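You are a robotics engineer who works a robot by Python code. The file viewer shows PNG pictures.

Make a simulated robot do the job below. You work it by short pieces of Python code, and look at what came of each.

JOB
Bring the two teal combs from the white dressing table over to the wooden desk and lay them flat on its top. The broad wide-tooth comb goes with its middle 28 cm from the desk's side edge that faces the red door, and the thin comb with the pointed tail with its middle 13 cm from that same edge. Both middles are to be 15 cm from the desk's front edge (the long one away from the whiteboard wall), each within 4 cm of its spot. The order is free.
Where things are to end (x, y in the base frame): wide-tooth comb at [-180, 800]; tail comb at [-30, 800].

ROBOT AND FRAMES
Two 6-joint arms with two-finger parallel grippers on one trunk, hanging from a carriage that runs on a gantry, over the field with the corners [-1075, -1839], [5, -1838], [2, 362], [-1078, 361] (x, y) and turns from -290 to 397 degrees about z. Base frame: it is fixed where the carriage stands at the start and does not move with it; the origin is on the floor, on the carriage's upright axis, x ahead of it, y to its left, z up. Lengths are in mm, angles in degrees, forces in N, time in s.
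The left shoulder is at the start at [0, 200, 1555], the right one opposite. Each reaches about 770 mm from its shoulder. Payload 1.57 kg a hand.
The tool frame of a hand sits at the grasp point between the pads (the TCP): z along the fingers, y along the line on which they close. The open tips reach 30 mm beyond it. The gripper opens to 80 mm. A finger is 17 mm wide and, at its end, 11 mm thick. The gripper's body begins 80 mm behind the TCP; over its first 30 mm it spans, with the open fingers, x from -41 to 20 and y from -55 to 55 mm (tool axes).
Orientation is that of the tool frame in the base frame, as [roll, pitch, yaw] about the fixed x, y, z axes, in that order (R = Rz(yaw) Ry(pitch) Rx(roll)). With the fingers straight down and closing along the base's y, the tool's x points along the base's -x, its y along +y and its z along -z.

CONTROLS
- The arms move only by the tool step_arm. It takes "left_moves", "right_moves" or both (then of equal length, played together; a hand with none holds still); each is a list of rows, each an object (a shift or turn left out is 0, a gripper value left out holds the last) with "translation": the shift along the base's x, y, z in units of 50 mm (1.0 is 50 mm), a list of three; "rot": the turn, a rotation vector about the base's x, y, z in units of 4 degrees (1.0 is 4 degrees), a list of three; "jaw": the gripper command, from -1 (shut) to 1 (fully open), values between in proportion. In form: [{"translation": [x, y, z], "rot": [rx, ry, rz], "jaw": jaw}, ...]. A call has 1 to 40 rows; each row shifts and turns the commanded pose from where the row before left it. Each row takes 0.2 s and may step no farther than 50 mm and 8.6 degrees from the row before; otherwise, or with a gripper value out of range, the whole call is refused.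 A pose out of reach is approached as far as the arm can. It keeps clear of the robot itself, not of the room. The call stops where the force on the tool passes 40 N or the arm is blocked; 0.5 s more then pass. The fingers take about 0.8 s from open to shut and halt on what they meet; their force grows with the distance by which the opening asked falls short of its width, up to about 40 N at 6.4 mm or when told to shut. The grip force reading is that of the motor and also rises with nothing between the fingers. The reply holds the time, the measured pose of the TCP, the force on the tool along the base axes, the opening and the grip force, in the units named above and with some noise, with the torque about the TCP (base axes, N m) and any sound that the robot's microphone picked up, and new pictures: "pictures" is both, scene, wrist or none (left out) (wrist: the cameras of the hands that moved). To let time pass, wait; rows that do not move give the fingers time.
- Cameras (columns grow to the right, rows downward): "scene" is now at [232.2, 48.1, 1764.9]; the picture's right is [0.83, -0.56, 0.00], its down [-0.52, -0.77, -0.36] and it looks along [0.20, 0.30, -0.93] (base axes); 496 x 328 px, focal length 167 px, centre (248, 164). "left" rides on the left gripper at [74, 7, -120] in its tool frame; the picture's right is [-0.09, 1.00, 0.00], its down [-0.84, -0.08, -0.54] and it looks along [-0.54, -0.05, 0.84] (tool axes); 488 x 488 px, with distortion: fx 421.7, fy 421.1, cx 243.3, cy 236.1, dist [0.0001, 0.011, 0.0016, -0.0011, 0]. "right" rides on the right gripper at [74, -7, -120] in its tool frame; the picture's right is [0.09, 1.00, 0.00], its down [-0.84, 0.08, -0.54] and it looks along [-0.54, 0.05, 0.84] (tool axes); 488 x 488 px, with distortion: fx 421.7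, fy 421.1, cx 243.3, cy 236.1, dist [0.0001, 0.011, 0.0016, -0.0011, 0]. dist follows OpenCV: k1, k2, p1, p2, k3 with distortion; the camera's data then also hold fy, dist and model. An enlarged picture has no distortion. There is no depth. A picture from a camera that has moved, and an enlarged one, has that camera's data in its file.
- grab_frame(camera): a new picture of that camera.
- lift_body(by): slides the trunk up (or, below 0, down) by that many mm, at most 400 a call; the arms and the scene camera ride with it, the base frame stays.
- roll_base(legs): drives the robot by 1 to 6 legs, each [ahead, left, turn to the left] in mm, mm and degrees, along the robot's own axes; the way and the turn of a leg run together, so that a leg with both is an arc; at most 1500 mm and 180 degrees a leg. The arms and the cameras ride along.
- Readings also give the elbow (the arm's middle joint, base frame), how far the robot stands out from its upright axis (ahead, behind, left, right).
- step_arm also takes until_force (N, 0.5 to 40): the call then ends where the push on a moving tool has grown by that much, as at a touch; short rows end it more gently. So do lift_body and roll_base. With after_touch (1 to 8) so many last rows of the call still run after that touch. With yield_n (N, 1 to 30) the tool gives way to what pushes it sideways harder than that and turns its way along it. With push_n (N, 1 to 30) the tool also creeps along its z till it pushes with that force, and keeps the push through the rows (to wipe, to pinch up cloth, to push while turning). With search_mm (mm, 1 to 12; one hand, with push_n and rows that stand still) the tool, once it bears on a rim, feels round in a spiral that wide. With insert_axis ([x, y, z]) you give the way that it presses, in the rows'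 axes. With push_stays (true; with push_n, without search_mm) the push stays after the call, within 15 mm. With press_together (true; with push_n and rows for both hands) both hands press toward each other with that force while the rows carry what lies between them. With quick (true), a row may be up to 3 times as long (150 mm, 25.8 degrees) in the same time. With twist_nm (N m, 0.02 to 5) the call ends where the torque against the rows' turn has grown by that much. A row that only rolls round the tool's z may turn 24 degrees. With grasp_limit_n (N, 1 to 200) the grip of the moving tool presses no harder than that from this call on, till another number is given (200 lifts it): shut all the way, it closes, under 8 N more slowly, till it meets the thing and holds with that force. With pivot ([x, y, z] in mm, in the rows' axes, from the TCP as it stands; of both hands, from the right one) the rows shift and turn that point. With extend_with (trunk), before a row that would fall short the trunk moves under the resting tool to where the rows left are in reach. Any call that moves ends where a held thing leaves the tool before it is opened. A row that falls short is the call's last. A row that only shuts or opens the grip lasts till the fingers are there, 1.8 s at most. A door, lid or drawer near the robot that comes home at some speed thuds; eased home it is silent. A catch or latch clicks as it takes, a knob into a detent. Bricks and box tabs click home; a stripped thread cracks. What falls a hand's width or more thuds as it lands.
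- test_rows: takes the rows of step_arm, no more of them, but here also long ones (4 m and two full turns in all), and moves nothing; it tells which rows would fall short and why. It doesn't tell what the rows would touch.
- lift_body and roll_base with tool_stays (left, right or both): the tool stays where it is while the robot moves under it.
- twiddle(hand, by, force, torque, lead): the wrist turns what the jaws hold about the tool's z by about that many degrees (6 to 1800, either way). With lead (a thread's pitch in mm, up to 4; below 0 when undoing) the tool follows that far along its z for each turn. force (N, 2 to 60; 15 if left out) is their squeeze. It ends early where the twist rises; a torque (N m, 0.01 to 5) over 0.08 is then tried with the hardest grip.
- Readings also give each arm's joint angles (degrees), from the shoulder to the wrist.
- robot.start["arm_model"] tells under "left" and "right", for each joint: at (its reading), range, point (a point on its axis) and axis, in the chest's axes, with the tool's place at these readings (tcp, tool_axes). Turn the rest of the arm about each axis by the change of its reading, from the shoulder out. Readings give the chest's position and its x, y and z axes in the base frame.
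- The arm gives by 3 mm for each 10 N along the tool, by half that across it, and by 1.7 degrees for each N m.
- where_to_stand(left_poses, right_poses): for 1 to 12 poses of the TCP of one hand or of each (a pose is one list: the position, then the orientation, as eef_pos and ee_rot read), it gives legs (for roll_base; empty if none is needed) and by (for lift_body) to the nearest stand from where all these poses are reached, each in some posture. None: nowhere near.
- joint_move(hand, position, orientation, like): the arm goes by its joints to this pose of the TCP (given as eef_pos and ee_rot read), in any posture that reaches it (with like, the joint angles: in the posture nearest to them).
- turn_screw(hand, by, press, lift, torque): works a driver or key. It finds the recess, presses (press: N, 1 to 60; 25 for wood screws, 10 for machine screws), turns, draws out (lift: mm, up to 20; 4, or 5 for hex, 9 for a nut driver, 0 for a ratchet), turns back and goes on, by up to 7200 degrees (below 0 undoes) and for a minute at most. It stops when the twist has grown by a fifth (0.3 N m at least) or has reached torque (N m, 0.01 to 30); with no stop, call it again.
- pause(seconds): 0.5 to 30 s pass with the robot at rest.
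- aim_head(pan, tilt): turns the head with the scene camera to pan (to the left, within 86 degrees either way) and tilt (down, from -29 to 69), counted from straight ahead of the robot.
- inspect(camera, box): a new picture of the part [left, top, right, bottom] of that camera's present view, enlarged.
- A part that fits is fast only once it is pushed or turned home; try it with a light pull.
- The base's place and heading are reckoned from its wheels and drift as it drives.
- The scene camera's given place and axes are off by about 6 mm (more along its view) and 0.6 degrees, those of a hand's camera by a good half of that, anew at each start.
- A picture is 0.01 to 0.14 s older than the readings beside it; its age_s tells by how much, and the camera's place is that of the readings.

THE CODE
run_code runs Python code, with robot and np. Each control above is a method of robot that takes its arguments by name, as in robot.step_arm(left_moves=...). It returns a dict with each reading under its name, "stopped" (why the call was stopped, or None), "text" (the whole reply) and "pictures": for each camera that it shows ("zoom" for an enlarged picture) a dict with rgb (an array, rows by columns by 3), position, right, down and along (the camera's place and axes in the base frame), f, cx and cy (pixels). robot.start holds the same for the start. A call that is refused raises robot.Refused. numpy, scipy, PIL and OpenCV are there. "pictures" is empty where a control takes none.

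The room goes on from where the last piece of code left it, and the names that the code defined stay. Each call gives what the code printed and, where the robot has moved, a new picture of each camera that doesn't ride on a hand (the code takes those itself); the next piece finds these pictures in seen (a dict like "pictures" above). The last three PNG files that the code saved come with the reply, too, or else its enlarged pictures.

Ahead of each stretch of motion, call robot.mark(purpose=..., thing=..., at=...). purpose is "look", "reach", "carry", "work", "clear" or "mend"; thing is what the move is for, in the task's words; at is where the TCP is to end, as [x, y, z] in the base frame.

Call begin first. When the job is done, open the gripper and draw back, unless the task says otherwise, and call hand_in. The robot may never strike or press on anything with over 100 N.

Request:
begin()

```text
The code runs in /workdir/runs/start0.
time: 0.0
left_eef_pos: [229.3, 199.5, 929.8]
left_ee_rot: [179.9, 28.7, 180.0]
left_contact_force: [-0.2, 1.1, -0.3]
left_torque: [0.0, 0.0, 0.0]
left_width: 80.3
left_grasp_force: 0.1
left_joint angles: [0.0, -20.7, 0.0, 84.8, 0.0, -35.5, 0.0]
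left_elbow: [-75.5, 197.5, 1261.1]
right_eef_pos: [271.8, 42.7, 930.4]
right_ee_rot: [-180.0, 0.1, 180.0]
right_contact_force: [0.0, 0.5, -0.4]
right_torque: [-0.04, 0.02, -0.01]
right_width: 80.1
right_grasp_force: 0.1
right_joint angles: [-41.8, 32.4, 0.0, 22.6, 0.0, -55.0, 41.8]
right_elbow: [142.3, -72.6, 1318.2]
trunk travel left (down, up): [-555.0, 81.0]
robot x, y, heading: [3.2, -0.7, 0.1]
stands out: [322.0, 135.0, 263.0, 289.0]
chest position: [-0.6, -1.0, 1554.5]
chest axes: [[1.0, 0.0, 0.0], [0.0, 1.0, 0.0], [0.0, 0.0, 1.0]]
head pan, tilt: [55.9, 68.8]
at 0 s; pictures: scene
```

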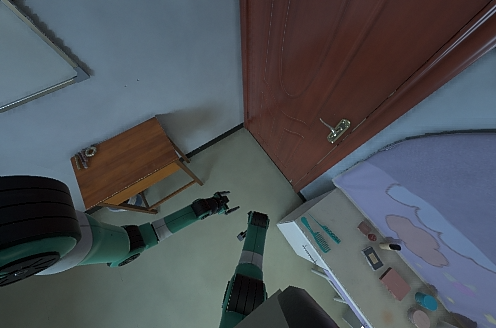

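```python
print(robot.start.keys())
print(robot.start['arm_model'])
p=robot.start['pictures']['scene']
print({k:v for k,v in p.items() if k!='rgb'})
from PIL import Image
r=robot.inspect(camera='scene',box=[270,185,370,275])
print(r['text'])
z=r['pictures']['zoom']; print({k:v for k,v in z.items() if k!='rgb'}, z['rgb'].shape)
z1=z
r=robot.inspect(camera='scene',box=[60,100,220,230])
z2=r['pictures']['zoom']
r=robot.inspect(camera='scene',box=[260,160,496,328])
z3=r['pictures']['zoom']
```

```text
dict_keys(['stopped', 'text', 'time', 'left_eef_pos', 'left_ee_rot', 'left_contact_force', 'left_torque', 'left_width', 'left_grasp_force', 'left_joint angles', 'left_elbow', 'right_eef_pos', 'right_ee_rot', 'right_contact_force', 'right_torque', 'right_width', 'right_grasp_force', 'right_joint angles', 'right_elbow', 'trunk travel left (down, up)', 'robot x, y, heading', 'stands out', 'chest position', 'chest axes', 'head pan, tilt', 'pictures', 'arm_model'])
{'left': {'at': [0.0, -20.68, 0.0, 84.83, 0.0, -35.5, 0.0], 'range': [[-107.0, 107.0], [-66.0, 124.0], [0.0, 0.0], [2.0, 147.0], [-164.0, 164.0], [-55.0, 115.0], [-172.0, 172.0]], 'point': [[0.0, 199.6, 95.2], [0.0, 199.6, 0.0], [-32.1, 199.6, -85.0], [-75.7, 199.6, -295.2], [-22.6, 199.6, -358.0], [121.3, 199.6, -427.7], [154.9, 199.6, -489.2]], 'axis': [[0.0, 0.0, 1.0], [0.0, -1.0, 0.0], [0.0, 0.0, 0.0], [0.0, -1.0, 0.0], [-0.8999, 0.0, 0.436], [0.0, -1.0, 0.0], [-0.4794, 0.0, 0.8776]], 'slides': [False, False, False, False, False, False, False], 'tcp': [229.2, 199.6, -625.2], 'tool_axes': [[-0.8776, 0.0001, -0.4794], [0.0001, 1.0, 0.0001], [0.4794, 0.0, -0.8776]]}, 'right': {'at': [-41.75, 32.42, 0.0, 22.6, 0.0, -55.0, 41.76], 'range': [[-107.0, 107.0], [-66.0, 124.0], [0.0, 0.0], [2.0, 147.0], [-164.0, 164.0], [-55.0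, 115.0], [-172.0, 172.0]], 'point': [[0.0, -199.6, 95.2], [0.0, -199.6, 0.0], [36.3, -167.1, -76.7], [142.2, -72.6, -237.8], [173.9, -44.4, -308.3], [271.6, 42.9, -399.9], [271.6, 42.9, -469.9]], 'axis': [[0.0, 0.0, -1.0], [0.6659, -0.746, 0.0], [0.0, 0.0, 0.0], [0.6659, -0.746, 0.0], [0.6112, 0.5456, -0.5734], [0.666, -0.746, 0.0], [0.0002, 0.0001, -1.0]], 'slides': [False, False, False, False, False, False, False], 'tcp': [271.6, 42.9, -624.9], 'tool_axes': [[-1.0, 0.0001, -0.0002], [0.0001, 1.0, 0.0001], [0.0002, 0.0001, -1.0]]}}
{'position': array([ 232.2,   48.1, 1764.9]), 'right': array([ 0.8285, -0.5601,  0.    ]), 'down': array([-0.522 , -0.7721, -0.3624]), 'along': array([ 0.2029,  0.3002, -0.932 ]), 'f': 166.7, 'cx': 248.0, 'cy': 164.0, 'age_s': 0.029}
3.64 times; it has an f, cx and cy of its own
{'position': array([ 232.2,   48.1, 1764.9]), 'right': array([ 0.8285, -0.5601,  0.    ]), 'down': array([-0.522 , -0.7721, -0.3624]), 'along': array([ 0.2029,  0.3002, -0.932 ]), 'f': 607.6, 'cx': -14.4, 'cy': -76.5, 'age_s': 0.029} (328, 496, 3)
at 0 s; pictures: 002_zoom.png, 003_zoom.png, 004_zoom.png
```

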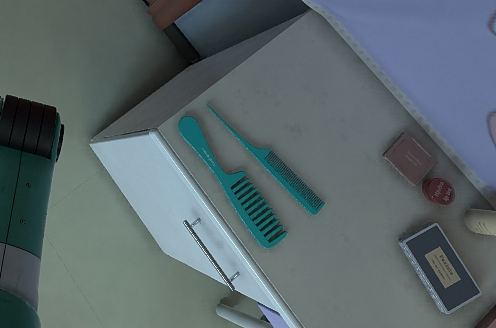

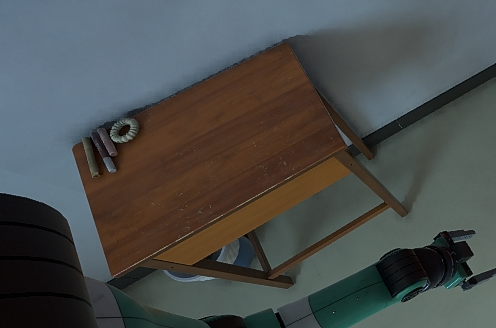

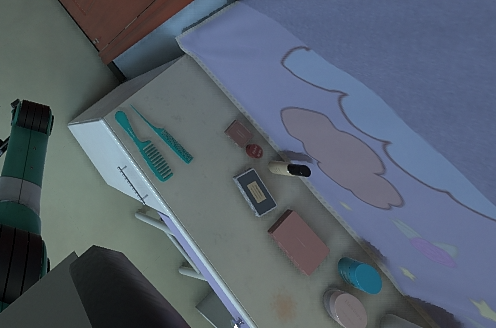

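```python
import cv2
def ray(p,u,v):
    if 'dist' in p and p.get('dist') is not None:
        K=np.array([[p['f'],0,p['cx']],[0,p.get('fy',p['f']),p['cy']],[0,0,1.]])
        xy=cv2.undistortPoints(np.array([[[u,v]]],float),K,np.array(p['dist'],float))[0,0]
    else:
        xy=[(u-p['cx'])/p['f'],(v-p['cy'])/p['f']]
    d=np.array(p['right'])*xy[0]+np.array(p['down'])*xy[1]+np.array(p['along'])
    return np.array(p['position'],float),d
def onz(p,u,v,z):
    o,d=ray(p,u,v); return o+d*(z-o[2])/d[2]
def proj(p,P):
    d=np.array(P,float)-p['position']
    a=d@p['along']
    return np.array([p['cx']+p['f']*(d@p['right'])/a, p['cy']+p.get('fy',p['f'])*(d@p['down'])/a])
np.set_printoptions(precision=1,suppress=True)
for z in (650,700,750,800):
    print(z,'desk',[onz(z2,*uv,z) for uv in [(347,147),(287,41),(73,147),(113,277)]])
print('desk feet',[onz(z2,*uv,0) for uv in [(405,215),(371,158),(290,287)]])
for z in (650,700,750,800):
    print(z,'dress',[onz(z1,*uv,z) for uv in [(158,128),(311,10),(304,328),(185,117),(276,243),(208,104),(319,210)]])
print(onz(z1,90,143,0),onz(z1,192,66,0))
for c in ('left','right'):
    r=robot.grab_frame(camera=c); p=r['pictures'][c]; print({k:v for k,v in p.items() if k!='rgb'})
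    Image.fromarray(p['rgb']).save(c+'.png')
r=robot.inspect(camera='scene',box=[290,208,350,258]); z4=r['pictures']['zoom']
Image.fromarray(z4['rgb']).resize((992,656),Image.LANCZOS).save('z4.png')
```

```text
650 desk [array([ 85.7, 724.5, 650. ]), array([  87.5, 1168.6,  650. ]), array([-568.8, 1166.9,  650. ]), array([-571. ,  729.9,  650. ])]
700 desk [array([ 92.2, 694.2, 700. ]), array([  94. , 1118.4,  700. ]), array([-532.8, 1116.7,  700. ]), array([-535. ,  699.3,  700. ])]
750 desk [array([ 98.8, 663.8, 750. ]), array([ 100.5, 1068.1,  750. ]), array([-496.9, 1066.6,  750. ]), array([-499. ,  668.8,  750. ])]
800 desk [array([105.4, 633.5, 800. ]), array([ 107. , 1017.9,  800. ]), array([-461. , 1016.4,  800. ]), array([-462.9,  638.2,  800. ])]
desk feet [array([ 68. , 690.1,   0. ]), array([  66.5, 1008.9,    0. ]), array([-458.2,  687.4,    0. ])]
650 dress [array([509.7, -77.3, 650. ]), array([880.9, -76.2, 650. ]), array([ 507.3, -434. ,  650. ]), array([560.6, -89.7, 650. ]), array([ 554.4, -322.8,  650. ]), array([608.7, -95.8, 650. ]), array([ 648.1, -327.1,  650. ])]
700 dress [array([497.2, -71.7, 700. ]), array([851.8, -70.6, 700. ]), array([ 495. , -412.4,  700. ]), array([545.9, -83.6, 700. ]), array([ 539.9, -306.2,  700. ]), array([591.8, -89.3, 700. ]), array([ 629.4, -310.3,  700. ])]
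750 dress [array([484.8, -66.1, 750. ]), array([822.7, -65.1, 750. ]), array([ 482.7, -390.7,  750. ]), array([531.2, -77.4, 750. ]), array([ 525.5, -289.6,  750. ]), array([574.9, -82.9, 750. ]), array([ 610.8, -293.5,  750. ])]
800 dress [array([472.3, -60.5, 800. ]), array([793.6, -59.5, 800. ]), array([ 470.3, -369.1,  800. ]), array([516.4, -71.2, 800. ]), array([ 511. , -272.9,  800. ]), array([558. , -76.4, 800. ]), array([ 592.1, -276.7,  800. ])]
[492.4 -76.4   0. ] [860.3 -75.4   0. ]
{'position': array([ 107.2,  206.8, 1000.6]), 'right': array([0.1, 1. , 0. ]), 'down': array([ 0.5, -0.1,  0.9]), 'along': array([ 0.9, -0.1, -0.5]), 'f': 421.7, 'cx': 243.3, 'cy': 236.1, 'fy': 421.1, 'dist': array([ 0.,  0.,  0., -0.,  0.]), 'model': 'radial', 'age_s': 0.025}
{'position': array([ 199.2,   36.8, 1049.8]), 'right': array([-0.1,  1. ,  0. ]), 'down': array([0.8, 0.1, 0.5]), 'along': array([ 0.5,  0.1, -0.8]), 'f': 421.7, 'cx': 243.3, 'cy': 236.1, 'fy': 421.1, 'dist': array([ 0.,  0.,  0., -0.,  0.]), 'model': 'radial', 'age_s': 0.046}
at 0 s; pictures: left.png, right.png, z4.png
```

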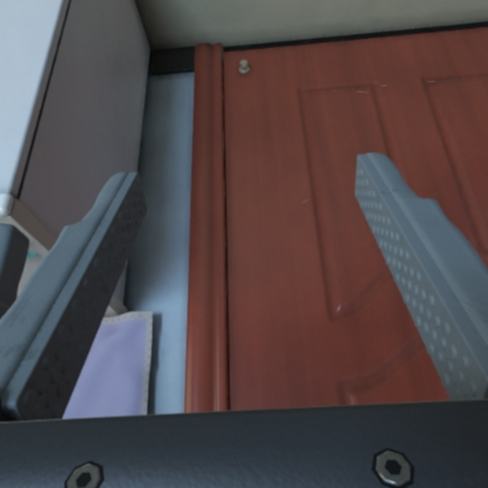

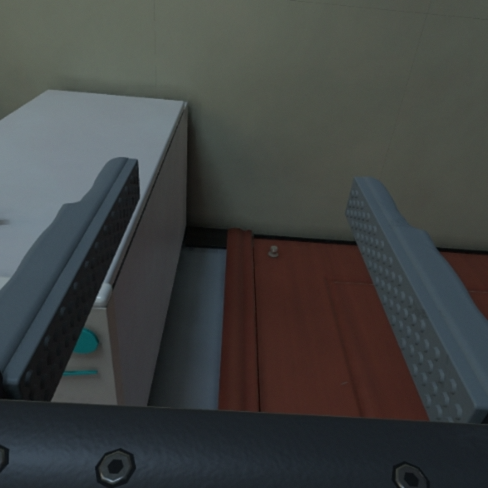

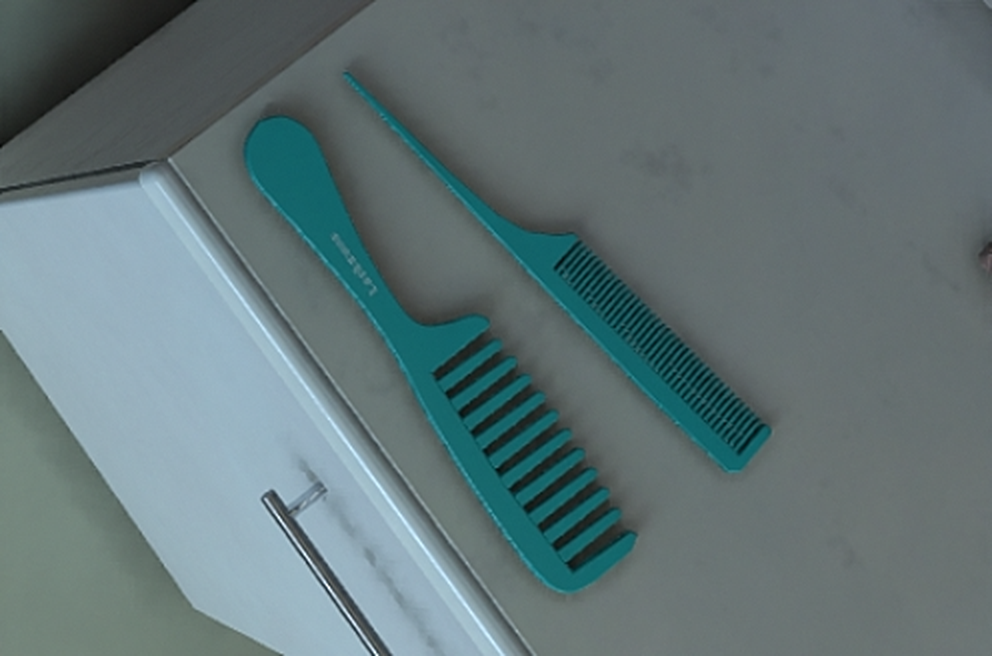

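```python
r=robot.inspect(camera='right',box=[45,275,165,395]); zr=r['pictures']['zoom']
print({k:v for k,v in zr.items() if k!='rgb'},zr['rgb'].shape)
def save(p,name,s=2,g=1.0):
    a=p['rgb'].astype(float)/255
    a=(a**g*255).astype(np.uint8)
    im=Image.fromarray(a); im.resize((im.width*s,im.height*s),Image.LANCZOS).save(name)
save(zr,'zr.png',2,0.7)
r=robot.inspect(camera='left',box=[0,180,140,320]); zl=r['pictures']['zoom']
save(zl,'zl.png',2,0.7)
```

```text
{'position': array([ 199.2,   36.8, 1049.8]), 'right': array([-0.1,  1. ,  0. ]), 'down': array([0.8, 0.1, 0.5]), 'along': array([ 0.5,  0.1, -0.8]), 'f': 1716.0, 'cx': 805.3, 'cy': -157.8, 'age_s': 0.046} (488, 488, 3)
at 0 s; pictures: zr.png, zl.png
```

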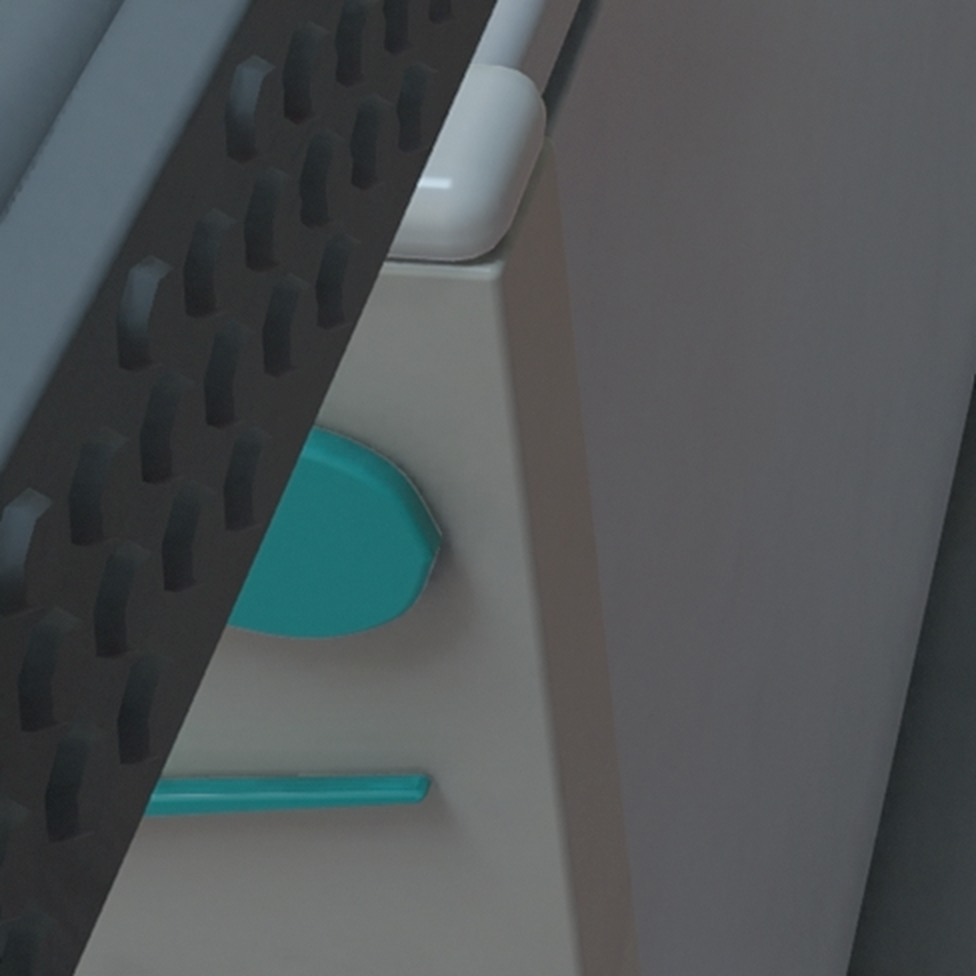

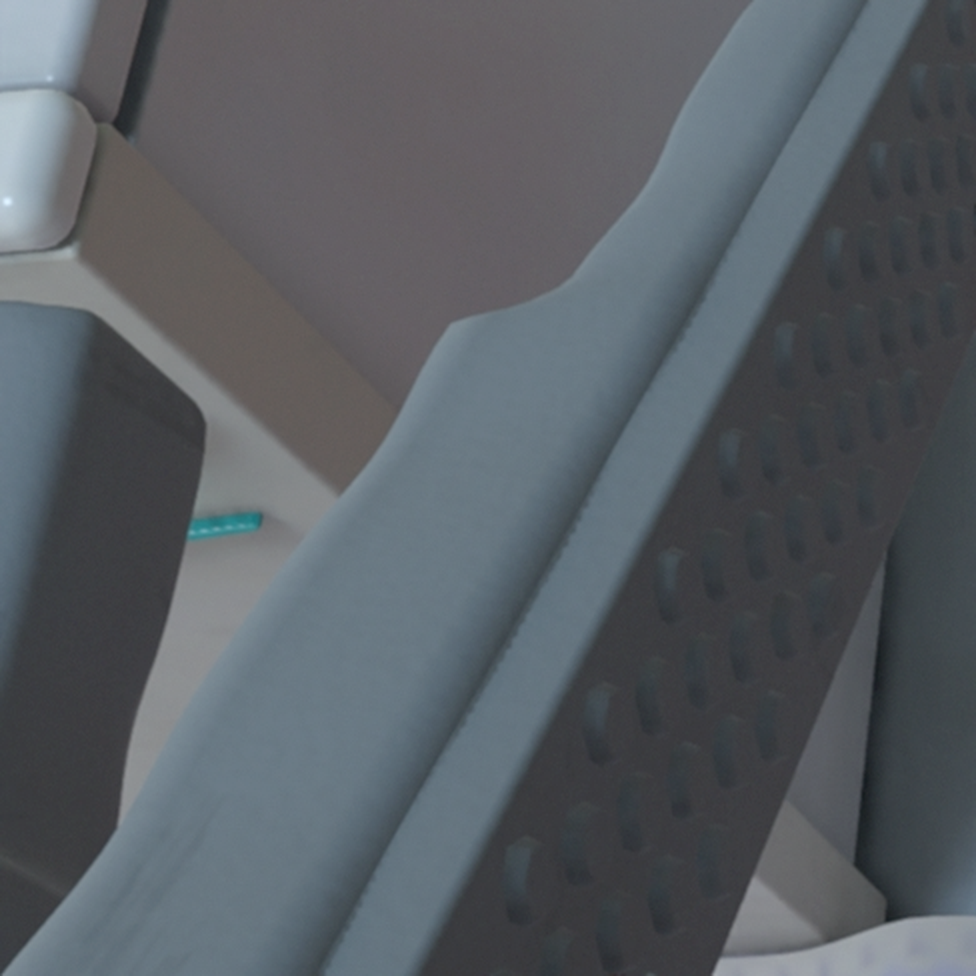

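```python
def tri(obs):
    A=np.zeros((3,3));b=np.zeros(3);rs=[]
    for p,u,v in obs:
        o,d=ray(p,u,v); d=d/np.linalg.norm(d); M=np.eye(3)-np.outer(d,d); A+=M;b+=M@o; rs.append((o,M))
    P=np.linalg.solve(A,b)
    return P,[round(float(np.linalg.norm(M@(P-o))),1) for o,M in rs]
h=lambda u,v:((u+.5)/2-.5,(v+.5)/2-.5)
tip=[(z4,*h(345,73)),(zr,*h(429,789)),(zl,*h(261,520))]
cor=[(z4,*h(168,158)),(zr,*h(498,270)),(zl,*h(76,254))]
for o in (tip,cor):
    print(tri(o),tri(o[:2]),tri(o[1:]),tri([o[0],o[2]]))
print(tri([(z4,*h(260,120)),(zr,*h(440,545))]))
```

```text
(array([570.6, -81.9, 753.2]), [1.4, 1.7, 2.5]) (array([570.1, -80.8, 755.8]), [0.5, 0.5]) (array([571.6, -83.2, 752.4]), [2.0, 2.0]) (array([570.5, -82.2, 751.8]), [1.8, 1.8])
(array([482.6, -66.3, 750.3]), [2.0, 1.2, 2.3]) (array([482.6, -65.3, 752.3]), [1.1, 1.1]) (array([483.4, -67.9, 749.2]), [1.5, 1.5]) (array([482.4, -66.2, 749.5]), [2.0, 2.0])
(array([525.8, -75.3, 755.1]), [0.9, 0.9])
at 0 s; pictures: none, as the robot has not moved
```

```python
def projN(p,P):
    d=P-p['position']; a=d@p['along']; x=(d@p['right'])/a; y=(d@p['down'])/a
    if p.get('dist') is not None:
        k1,k2,p1,p2,k3=p['dist']; r2=x*x+y*y; s=1+k1*r2+k2*r2*r2+k3*r2**3
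        x,y=x*s+2*p1*x*y+p2*(r2+2*x*x), y*s+p1*(r2+2*y*y)+2*p2*x*y
    return p['cx']+p['f']*x, p['cy']+p.get('fy',p['f'])*y
def ortho(p,x0,x1,y0,y1,z,s=3,step=20,name='o.png',g=0.75):
    xs=x0+np.arange(int((x1-x0)*s))/s; ys=y1-np.arange(int((y1-y0)*s))/s
    X,Y=np.meshgrid(xs,ys); P=np.stack([X,Y,np.full_like(X,z)],-1)
    u,v=projN(p,P)
    raw=cv2.remap(p['rgb'],u.astype(np.float32),v.astype(np.float32),cv2.INTER_CUBIC)
    im=((raw/255.)**g*255).astype(np.uint8).copy(); ov=im.copy()
    for x in range(int(np.ceil(x0/step))*step,int(x1),step):
        c=int((x-x0)*s); cv2.line(ov,(c,0),(c,im.shape[0]),(255,255,0),1); 
    for y in range(int(np.ceil(y0/step))*step,int(y1),step):
        c=int((y1-y)*s); cv2.line(ov,(0,c),(im.shape[1],c),(255,255,0),1)
    im=cv2.addWeighted(im,.7,ov,.3,0)
    for x in range(int(np.ceil(x0/step))*step,int(x1),step): cv2.putText(im,str(x),(int((x-x0)*s)+2,12),0,.4,(255,255,0),1)
    for y in range(int(np.ceil(y0/step))*step,int(y1),step): cv2.putText(im,str(y),(2,int((y1-y)*s)-2),0,.4,(255,255,0),1)
    if name: Image.fromarray(im).save(name)
    return raw,X,Y
def teal(raw):
    a=raw.astype(int); return ((a[...,1]-a[...,0]>25)&(a[...,2]-a[...,0]>20)&(a[...,0]<0.62*a[...,1])).astype(np.uint8)
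def blobs(raw,X,Y,k=15,amin=500):
    m=cv2.morphologyEx(teal(raw),cv2.MORPH_CLOSE,np.ones((k,k),np.uint8))
    n,l,st,c=cv2.connectedComponentsWithStats(m); out=[]
    for i in range(1,n):
        if st[i,4]>amin:
            pts=np.stack([X[l==i],Y[l==i]],1).astype(np.float32)
            rr=cv2.minAreaRect(pts); print('rect',np.array(rr[0]),np.array(rr[1]),round(rr[2],1),'centroid',pts.mean(0)); out.append(pts)
    return out
raw,X,Y=ortho(z4,450,680,-330,-40,755)
B=blobs(raw,X,Y)
ortho(z2,-560,180,600,1120,755,s=1.3,step=50,name='o2.png');
```

```text
rect [ 529.  -181.8] [215.4  50.7] 88.3 centroid [ 525.3 -197. ]
rect [ 593.5 -185.6] [ 29.  215.9] 8.1 centroid [ 596.7 -219. ]
at 0 s; pictures: o.png, o2.png
```

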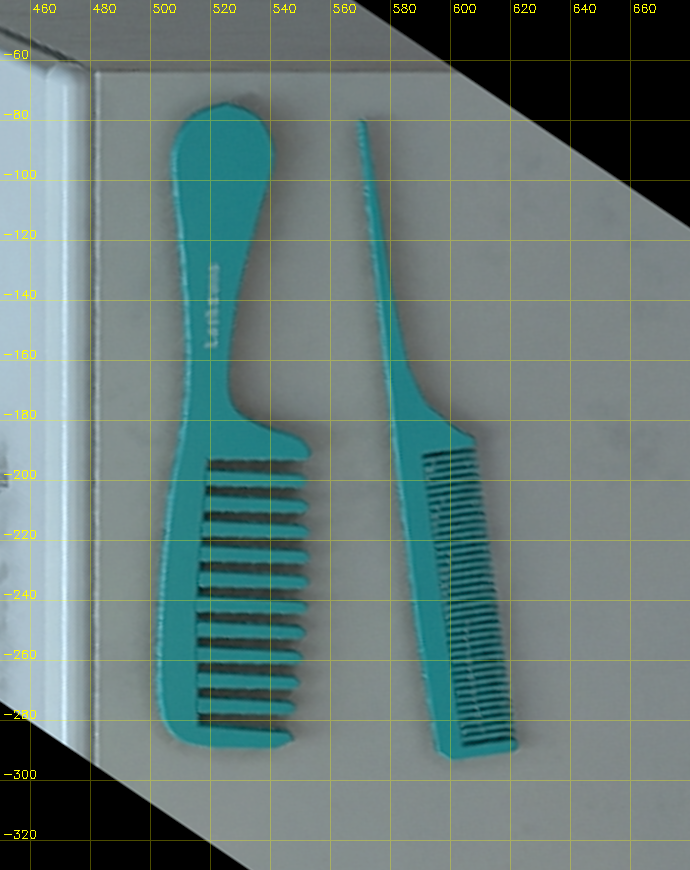

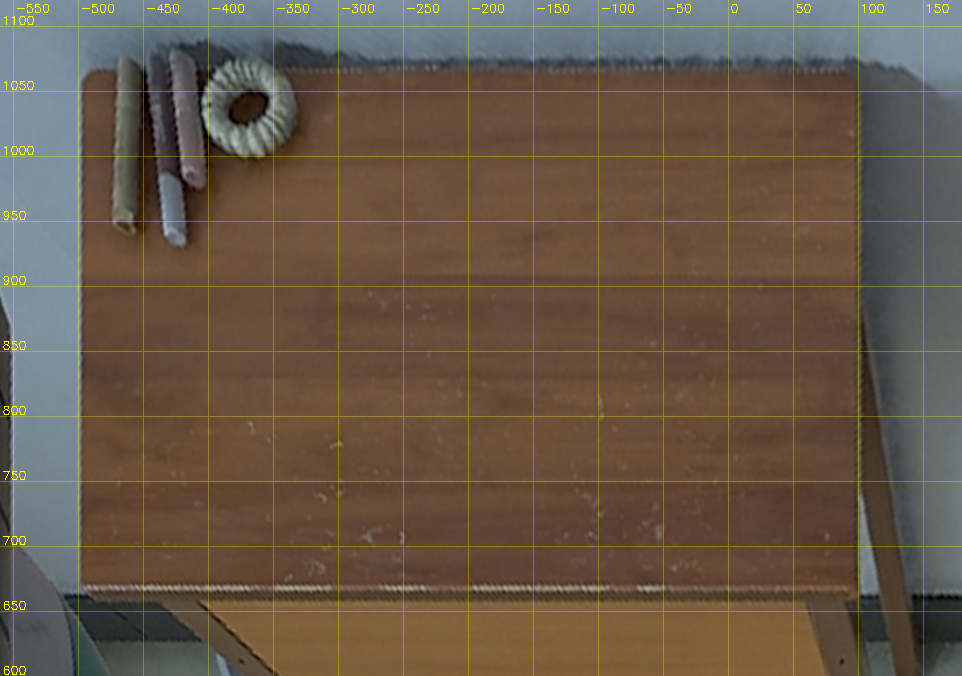

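```python
from scipy.spatial.transform import Rotation as Ro, Slerp
from scipy.optimize import least_squares
AM=robot.start['arm_model']
def fk(hand,q):
    m=AM[hand]; R=np.eye(3); t=np.zeros(3)
    for i in range(7):
        a=np.array(m['axis'][i]); 
        if np.linalg.norm(a)<.5: continue
        Ri=Ro.from_rotvec(a/np.linalg.norm(a)*np.radians(q[i]-m['at'][i])).as_matrix(); p=np.array(m['point'][i])
        t=t+R@(p-Ri@p); R=R@Ri
    return R@np.array(m['tcp'])+t, R@np.array(m['tool_axes']).T
print(fk('left',AM['left']['at']))
def RR(e): return Ro.from_euler('xyz',e,degrees=True)
def Rz(a): return Ro.from_euler('z',a,degrees=True)
def tool(az,lean=0,ldir=0):
    # az: azimuth of tool x; lean: deg toward azimuth ldir
    ax=np.array([np.sin(np.radians(ldir)),-np.cos(np.radians(ldir)),0])
    return Ro.from_rotvec(ax*np.radians(lean))*RR([180,0,az])
def pose(p,R): return [float(x) for x in list(p)+list(R.as_euler('xyz',degrees=True))]
print(tool(180,28.7,0).as_euler('xyz',degrees=True))
print(robot.where_to_stand(left_poses=[pose([519,-162,782],tool(90))])['text'])
print(robot.where_to_stand(left_poses=[pose([519,-162,782],tool(90)),pose([519,-162,840],tool(90))])['text'])
print(robot.where_to_stand(right_poses=[pose([582,-160,782],tool(-82))])['text'])
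print(robot.where_to_stand(right_poses=[pose([597,-208,782],tool(-82))])['text'])
print(robot.where_to_stand(right_poses=[pose([-30,780,785],tool(-90))])['text'])
print(robot.where_to_stand(left_poses=[pose([-170,780,785],tool(-90))])['text'])
print(robot.where_to_stand(left_poses=[pose([-170,780,785],tool(-90))],right_poses=[pose([-30,780,785],tool(-90))])['text'])
r=robot.inspect(camera='scene',box=[230,220,400,328]); save(r['pictures']['zoom'],'a.png',2,.7)
```

```text
(array([ 229.2,  199.6, -625.2]), array([[-0.9,  0. ,  0.5],
       [ 0. ,  1. ,  0. ],
       [-0.5,  0. , -0.9]]))
[180.   28.7 180. ]
legs: None
by: None
legs: None
by: None
legs: None
by: None
legs: None
by: None
legs: None
by: None
legs: None
by: None
legs: None
by: None
at 0 s; pictures: scene, a.png
```

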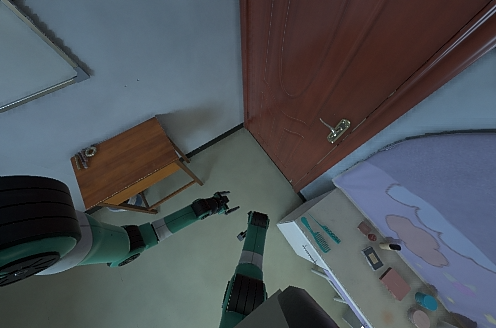

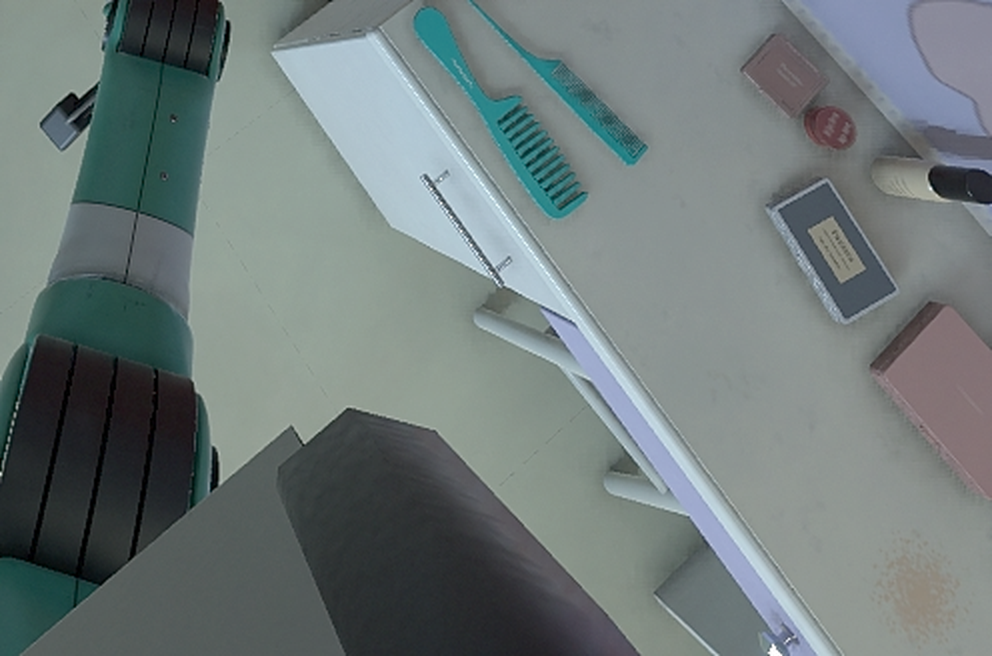

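```python
def ik(hand,p,R,base,q0,cz=None):
    # base=(x,y,heading); trunk height free if cz None
    Rb=Rz(base[2]); rg=np.array(AM[hand]['range']); idx=[0,1,3,4,5,6]
    def f(v):
        q=np.zeros(7); q[idx]=v[:6]; t,M=fk(hand,q); z=v[6] if cz is None else cz
        P=Rb.apply(t)+[base[0],base[1],z]
        return np.r_[P-p, 300*((Rb*Ro.from_matrix(M))*R.inv()).as_rotvec(), 0.01*(v[2]-q0[3])]
    v0=np.r_[np.clip(np.array(q0,float)[idx],rg[idx,0]+.01,rg[idx,1]-.01),1450]
    s=least_squares(f,v0,bounds=(np.r_[rg[idx,0],1000],np.r_[rg[idx,1],1635]))
    return s.x,np.linalg.norm(s.fun[:3]),np.degrees(np.linalg.norm(s.fun[3:6])/300)
def mkrows(p0,R0,p1,R1,n=None,jaw=None,jaw0=None,vm=35,wm=6,ease=True):
    p0=np.array(p0,float);p1=np.array(p1,float)
    rv=np.degrees((R1*R0.inv()).as_rotvec()); d=p1-p0
    if n is None: n=int(max(2,np.ceil(max(np.linalg.norm(d)/vm,np.linalg.norm(rv)/wm)*1.25)))
    w=np.sin(np.pi*(np.arange(n)+.5)/n)**.5 if ease else np.ones(n); w/=w.sum(); rows=[]
    for i in range(n):
        r={'translation':[float(x) for x in d*w[i]/50],'rot':[float(x) for x in rv*w[i]/4]}
        if jaw is not None: r['jaw']=float(jaw)
        rows.append(r)
    return rows
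S=robot.start
def tobody(p,R,b): return Rz(-b[2]).apply(np.array(p,float)-[b[0],b[1],0]), Rz(-b[2])*R
for b in [(0,-160,-60),(0,-140,-70),(0,-160,-85)]:
  for ln in (0,2,4):
    print(b,ln,ik('left',np.array([519,-162,782]),tool(90,ln,0),b,[40,20,0,40,0,-50,60]))
for ln in (0,1,2,3,4):
    print(ln,ik('right',np.array([582,-160,782]),tool(-82,ln,8),(0,-160,90),[90,20,0,30,0,-50,-60]),ik('right',np.array([597,-208,782]),tool(-82,ln,8),(0,-200,90),[90,20,0,30,0,-50,-60]))
for ln in (0,2):
  for dz in (80,100,120,140):
    p,R=tobody([519,-162,782+dz],tool(90,ln,0),(0,-140,-70))
    print(ln,dz,robot.test_rows(left_moves=mkrows(S['left_eef_pos'],RR(S['left_ee_rot']),p,R))['text'])
```

```text
(0, -160, -60) 0 (array([  43.6,   31.6,   23.4,    0. ,  -55. ,  -73.6, 1409.5]), np.float64(0.00039663620092352474), np.float64(0.0001584561786662151))
(0, -160, -60) 2 (array([  43.3,   28.6,   28.3,   -0.7,  -55. ,  -72.9, 1413. ]), np.float64(0.000268879241410633), np.float64(0.00010801252282840905))
(0, -160, -60) 4 (array([  42.9,   25.8,   33. ,   -1.4,  -55. ,  -72.1, 1414.9]), np.float64(0.00015500673109315676), np.float64(6.245975628425155e-05))
(0, -140, -70) 0 (array([  54.8,   27.6,   27.4,    0. ,  -55. ,  -74.8, 1422.1]), np.float64(0.00028600476480202414), np.float64(0.000116540418713327))
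(0, -140, -70) 2 (array([  54.4,   24.7,   32.2,   -0.7,  -55. ,  -74. , 1424.2]), np.float64(0.00017158115442515641), np.float64(7.015328157896794e-05))
(0, -140, -70) 4 (array([  54. ,   22. ,   36.8,   -1.3,  -55. ,  -73.3, 1425. ]), np.float64(6.756394017583024e-05), np.float64(2.7656922913479155e-05))
(0, -160, -85) 0 (array([  81.5,   22.6,   32.4,    0. ,  -55. ,  -86.5, 1436. ]), np.float64(0.0001633786836765119), np.float64(6.801902145719042e-05))
(0, -160, -85) 2 (array([  81.4,   19.8,   37.2,   -0.2,  -55. ,  -86.4, 1436.7]), np.float64(5.808221065509304e-05), np.float64(2.420659233305269e-05))
(0, -160, -85) 4 (array([  81.4,   17.7,   40. ,   -0.3,  -53.7,  -86.2, 1438.5]), np.float64(5.824717144355189e-13), np.float64(1.934912077301818e-13))
0 (array([  90.,   37.,   18.,    0.,  -55.,  -98., 1391.]), np.float64(0.00030931594501297077), np.float64(0.00011992349245456469)) (array([  91.2,   41. ,   14. ,    0. ,  -55. ,  -99.2, 1375.8]), np.float64(0.0004439007333511785), np.float64(0.00016779614903482946))
1 (array([  90.1,   35.3,   20.7,    0.2,  -55. ,  -98.2, 1394. ]), np.float64(0.0002335086009527717), np.float64(9.09843423919538e-05)) (array([  91.3,   39.2,   16.8,    0.2,  -55. ,  -99.4, 1379.7]), np.float64(0.000354347410685678), np.float64(0.0001348323560557773))
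2 (array([  90.2,   33.6,   23.3,    0.4,  -55. ,  -98.4, 1396.6]), np.float64(0.000163344329353167), np.float64(6.390876146221399e-05)) (array([  91.3,   37.5,   19.5,    0.4,  -55. ,  -99.6, 1383. ]), np.float64(0.0002729235481934459), np.float64(0.00010443187021779946))
3 (array([  90.3,   32.1,   25.9,    0.5,  -55. ,  -98.5, 1398.6]), np.float64(9.793922651731575e-05), np.float64(3.844710082836462e-05)) (array([  91.4,   35.8,   22.2,    0.6,  -55. ,  -99.8, 1385.8]), np.float64(0.00019819223925564104), np.float64(7.619106723216168e-05))
4 (array([  90.3,   30.5,   28.4,    0.7,  -55. ,  -98.7, 1400.2]), np.float64(3.658546963451249e-05), np.float64(1.4399491981966514e-05)) (array([  91.5,   34.2,   24.8,    0.8,  -55. , -100. , 1388.1]), np.float64(0.00012904202397907578), np.float64(4.979720189444087e-05))
0 80 left hand would fall short: row 9, 10, 11 (row 9: the arm is stretched; short by 20.0 mm and 2.0 degrees; the last pose is in reach with the trunk moved by -50.0 mm; with extend_with the robot looks for a place from which the rows are in reach)
0 100 left hand would fall short: row 6, 7, 8 (row 6: joint 5 at its end (1 is at the shoulder); short by 29.0 mm and 4.0 degrees; no clear posture reaches the last pose from here; with extend_with the robot looks for a place from which the rows are in reach)
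0 120 left hand would fall short: row 5, 6, 7, 8, 9, 10 (row 5: joint 5 at its end (1 is at the shoulder); short by 17.0 mm and 2.0 degrees; no clear posture reaches the last pose from here; with extend_with the robot looks for a place from which the rows are in reach)
0 140 left hand would fall short: row 5, 6, 7, 8, 9, 10, 11 (row 5: joint 5 at its end (1 is at the shoulder); short by 29.0 mm and 4.0 degrees; no clear posture reaches the last pose from here; it does with the tool turned by [28.0, -10.0, 0.0] degrees about the base axes; with extend_with the robot looks for a place from which the rows are in reach)
2 80 left hand would fall short: row 9, 10, 11 (row 9: the arm is stretched; short by 17.0 mm and 2.0 degrees; the last pose is in reach with the trunk moved by -50.0 mm; with extend_with the robot looks for a place from which the rows are in reach)
2 100 left hand would fall short: row 6, 10, 11 (row 6: joint 5 at its end (1 is at the shoulder); short by 11.0 mm and 2.0 degrees; no clear posture reaches the last pose from here; with extend_with the robot looks for a place from which the rows are in reach)
2 120 left hand would fall short: row 5, 6, 7, 8, 9, 10 (row 5: joint 5 at its end (1 is at the shoulder); short by 10.0 mm and 1.0 degrees; no clear posture reaches the last pose from here; with extend_with the robot looks for a place from which the rows are in reach)
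2 140 left hand would fall short: row 5, 6, 7, 8, 9, 10, 11 (row 5: joint 5 at its end (1 is at the shoulder); short by 22.0 mm and 3.0 degrees; no clear posture reaches the last pose from here; it does with the tool turned by [14.0, -5.0, 0.0] degrees about the base axes; with extend_with the robot looks for a place from which the rows are in reach)
at 0 s; pictures: scene
```

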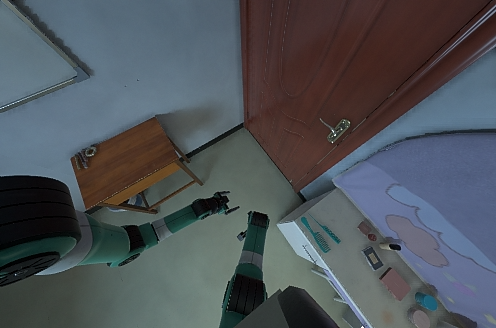

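```python
def show(r,hs=('left','right')):
    global S
    S=r
    print('stopped:',r['stopped'],'t',r['time'],'base',r['robot x, y, heading'],'chest',r['chest position'])
    for hnd in hs: print(hnd,r[hnd+'_eef_pos'],r[hnd+'_ee_rot'],'F',r[hnd+'_contact_force'],'w',r[hnd+'_width'],'g',r[hnd+'_grasp_force'],'q',r[hnd+'_joint angles'])
    for l in r['text'].split('\n'):
        if 'sound' in l.lower() or 'heard' in l.lower(): print(l)
robot.mark(purpose='reach',thing='wide-tooth comb',at=[519,-160,782])
r=robot.roll_base(legs=[[0,-160,0],[0,0,-68]]); print(r['text']); show(r)
p=r['pictures']['scene']
def zoomat(cam,p,P,w,hh=None):
    u,v=projN(p,np.array(P,float)); hh=hh or w
    H,W=p['rgb'].shape[:2]
    return robot.inspect(camera=cam,box=[max(0,int(u-w/2)),max(0,int(v-hh/2)),min(W,int(u+w/2)),min(H,int(v+hh/2))])['pictures']['zoom']
z5=zoomat('scene',p,[560,-185,755],80,54)
raw,X,Y=ortho(z5,450,680,-330,-40,755); B=blobs(raw,X,Y)
```

```text
time: 4.5
left_eef_pos: [267.6, -306.7, 929.6]
left_ee_rot: [-179.9, 28.6, 110.3]
left_contact_force: [-0.2, 0.0, -0.1]
left_torque: [-0.02, 0.0, -0.04]
left_width: 80.3
left_grasp_force: 0.2
left_joint angles: [0.0, -20.7, 0.0, 84.8, 0.0, -35.5, 0.0]
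left_elbow: [163.2, -21.5, 1258.2]
right_eef_pos: [133.8, -402.0, 930.5]
right_ee_rot: [179.9, 0.0, 110.3]
right_contact_force: [0.7, -0.6, 0.8]
right_torque: [0.0, -0.03, 0.01]
right_width: 80.1
right_grasp_force: 0.1
right_joint angles: [-41.7, 32.4, 0.0, 22.6, 0.0, -55.0, 41.7]
right_elbow: [-15.7, -320.5, 1319.2]
trunk travel left (down, up): [-555.0, 81.0]
robot x, y, heading: [-0.7, -161.6, -69.9]
stands out: [322.0, 135.0, 263.0, 289.0]
chest position: [-0.4, -161.1, 1555.6]
chest axes: [[0.3468, -0.9379, 0.0], [0.9379, 0.3468, 0.0], [0.0, 0.0, 1.0]]
head pan, tilt: [55.9, 68.8]
stopped: None t 4.5 base [-0.7, -161.6, -69.9] chest [-0.4, -161.1, 1555.6]
left [267.6, -306.7, 929.6] [-179.9, 28.6, 110.3] F [-0.2, 0.0, -0.1] w 80.3 g 0.2 q [0.0, -20.7, 0.0, 84.8, 0.0, -35.5, 0.0]
right [133.8, -402.0, 930.5] [179.9, 0.0, 110.3] F [0.7, -0.6, 0.8] w 80.1 g 0.1 q [-41.7, 32.4, 0.0, 22.6, 0.0, -55.0, 41.7]
rect [ 530.5 -187. ] [215.1  51. ] 88.3 centroid [ 526.8 -201.9]
rect [ 595.1 -191.2] [ 29.2 215.4] 7.9 centroid [ 597.3 -222.7]
at 4 s; pictures: scene, o.png
```

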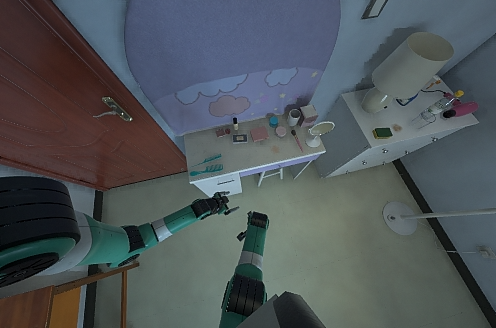

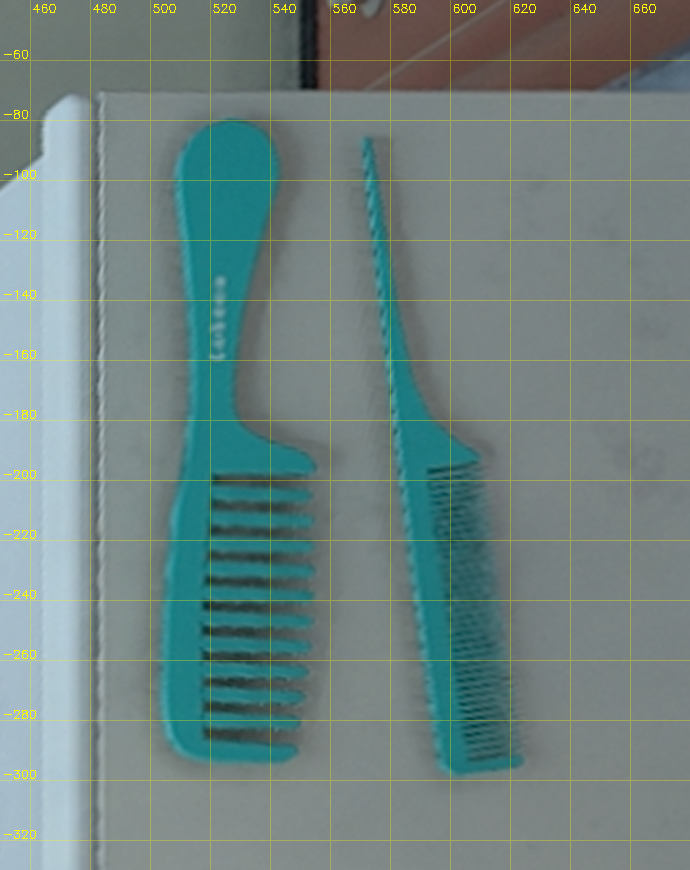

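```python
def base(S):
    c=S['chest position']; a=S['chest axes'][0]; return (c[0],c[1],np.degrees(np.arctan2(a[1],a[0])))
def ik2(hand,p,R,b,q0,q6=-53.5):
    Rb=Rz(b[2]); rg=np.array(AM[hand]['range']); idx=[0,1,3,4,5,6]
    def f(v):
        q=np.zeros(7); q[idx]=v[:6]; t,M=fk(hand,q)
        P=Rb.apply(t)+[b[0],b[1],v[6]]
        return np.r_[P-p, 300*((Rb*Ro.from_matrix(M))*R.inv()).as_rotvec(), 0.1*(v[4]-q6)]
    v0=np.r_[np.clip(np.array(q0,float)[idx],rg[idx,0]+.01,rg[idx,1]-.01),1450]
    s=least_squares(f,v0,bounds=(np.r_[rg[idx,0],1000],np.r_[rg[idx,1],1735]))
    q=np.zeros(7); q[idx]=s.x[:6]
    return q,s.x[6],np.linalg.norm(s.fun[:6])
def wfk(hand,q,S):
    b=base(S); t,M=fk(hand,q); Rb=Rz(b[2]); return Rb.apply(t)+np.array(S['chest position']),Rb*Ro.from_matrix(M)
def jrows(hand,q1,S,n,jaw=None,dz=0):
    q0=np.array(S[hand+'_joint angles'],float)
    w=np.sin(np.pi*(np.arange(n)+.5)/n)**.6; s=np.r_[0,np.cumsum(w/w.sum())]
    ps=[wfk(hand,q0+(q1-q0)*t,S) for t in s]
    e=np.array(S[hand+'_eef_pos'])-ps[0][0]
    rows=[]
    for i in range(n):
        d=ps[i+1][0]-ps[i][0]+(s[i+1]-s[i])*(np.array([0,0,dz])-e); rv=np.degrees((ps[i+1][1]*ps[i][1].inv()).as_rotvec())
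        r={'translation':[float(x) for x in d/50],'rot':[float(x) for x in rv/4]}
        if jaw is not None: r['jaw']=float(jaw)
        rows.append(r)
    print('end',ps[-1][0],'max step',max(np.linalg.norm(r['translation']) for r in rows)*50,max(np.linalg.norm(r['rot']) for r in rows)*4,'minz',min(p[0][2] for p in ps),'e',e)
    return rows
q,cz,e=ik2('left',np.array([520,-164,782]),tool(89,1,0),base(S),[50,25,0,30,0,-53,-70]); print(q,cz,e)
rows=jrows('left',q,S,12,jaw=-0.05)
print(robot.test_rows(left_moves=rows)['text'])
```

```text
[ 57.4  26.5   0.   28.   -0.3 -53.5 -78.5] 1426.868596377516 3.7009973088711636e-13
end [ 520.  -164.   910.7] max step 35.884735236113215 4.497793913703719 minz 887.999710995369 e [ 1.4 -0.2 -0.6]
every row is in reach
at 4 s; pictures: scene
```

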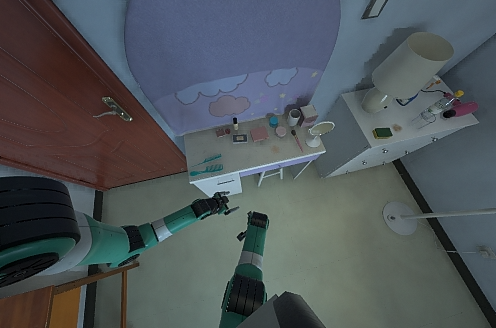

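```python
r=robot.step_arm(left_moves=rows,pictures='wrist'); show(r,['left'])
L1=robot.grab_frame(camera='left')['pictures']['left']; save(L1,'l1.png',2,.8)
raw,X,Y=ortho(L1,450,680,-330,-40,755); B=blobs(raw,X,Y)
```

```text
stopped: None t 7.5 base [-0.7, -161.6, -69.9] chest [-0.4, -161.2, 1555.6]
left [517.8, -163.4, 910.8] [178.9, 0.3, 88.8] F [0.9, 0.5, -0.2] w 38.3 g 0.0 q [57.7, 25.2, 0.0, 30.7, 0.2, -54.9, -79.1]
rect [ 527.3 -199.9] [186.8  50.4] 87.6 centroid [ 524.  -216.1]
rect [ 595.7 -203.9] [ 28.7 186.6] 7.8 centroid [ 597.2 -214.6]
at 8 s; pictures: scene, l1.png, o.png
```

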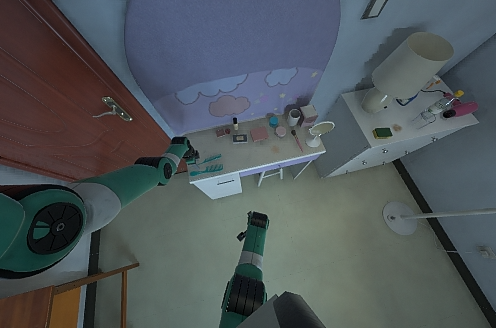

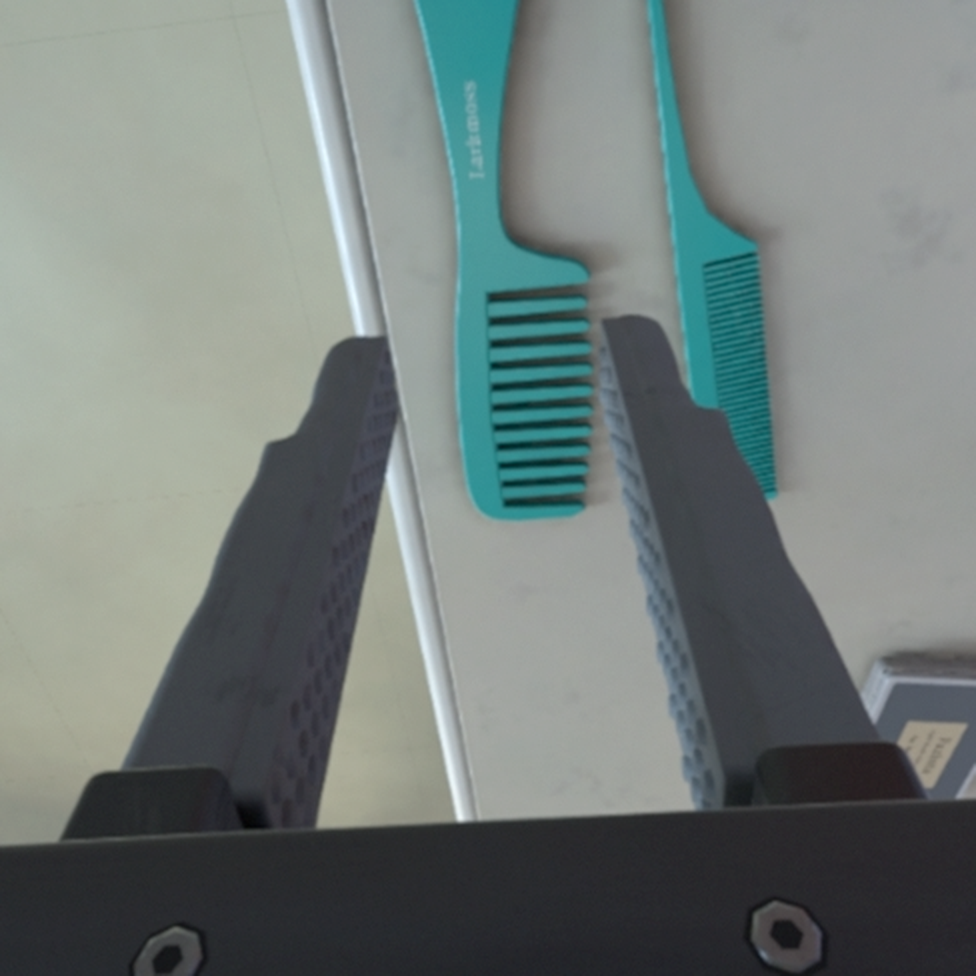

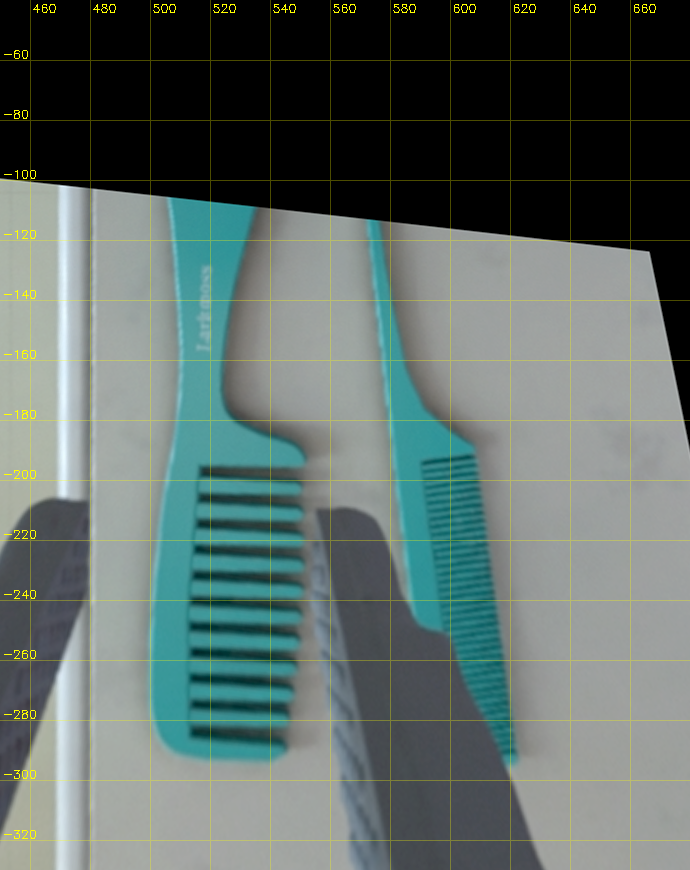

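```python
zA=robot.inspect(camera='left',box=[290,30,410,150])['pictures']['zoom']; save(zA,'za.png',2,.9)
r=robot.lift_body(by=-112); show(r,['left'])
L2=robot.grab_frame(camera='left')['pictures']['left']; save(L2,'l2.png',2,.8)
raw,X,Y=ortho(L2,470,640,-260,-110,755,s=5,step=10)
```

```text
stopped: None t 9.5 base [-0.7, -161.6, -69.9] chest [-1.1, -161.7, 1443.5]
left [517.9, -163.9, 797.9] [179.0, 0.3, 89.0] F [0.3, -0.7, 0.5] w 38.3 g 0.1 q [57.6, 25.1, 0.0, 31.0, 0.1, -55.1, -79.0]
at 10 s; pictures: scene, za.png, l2.png, o.png
```

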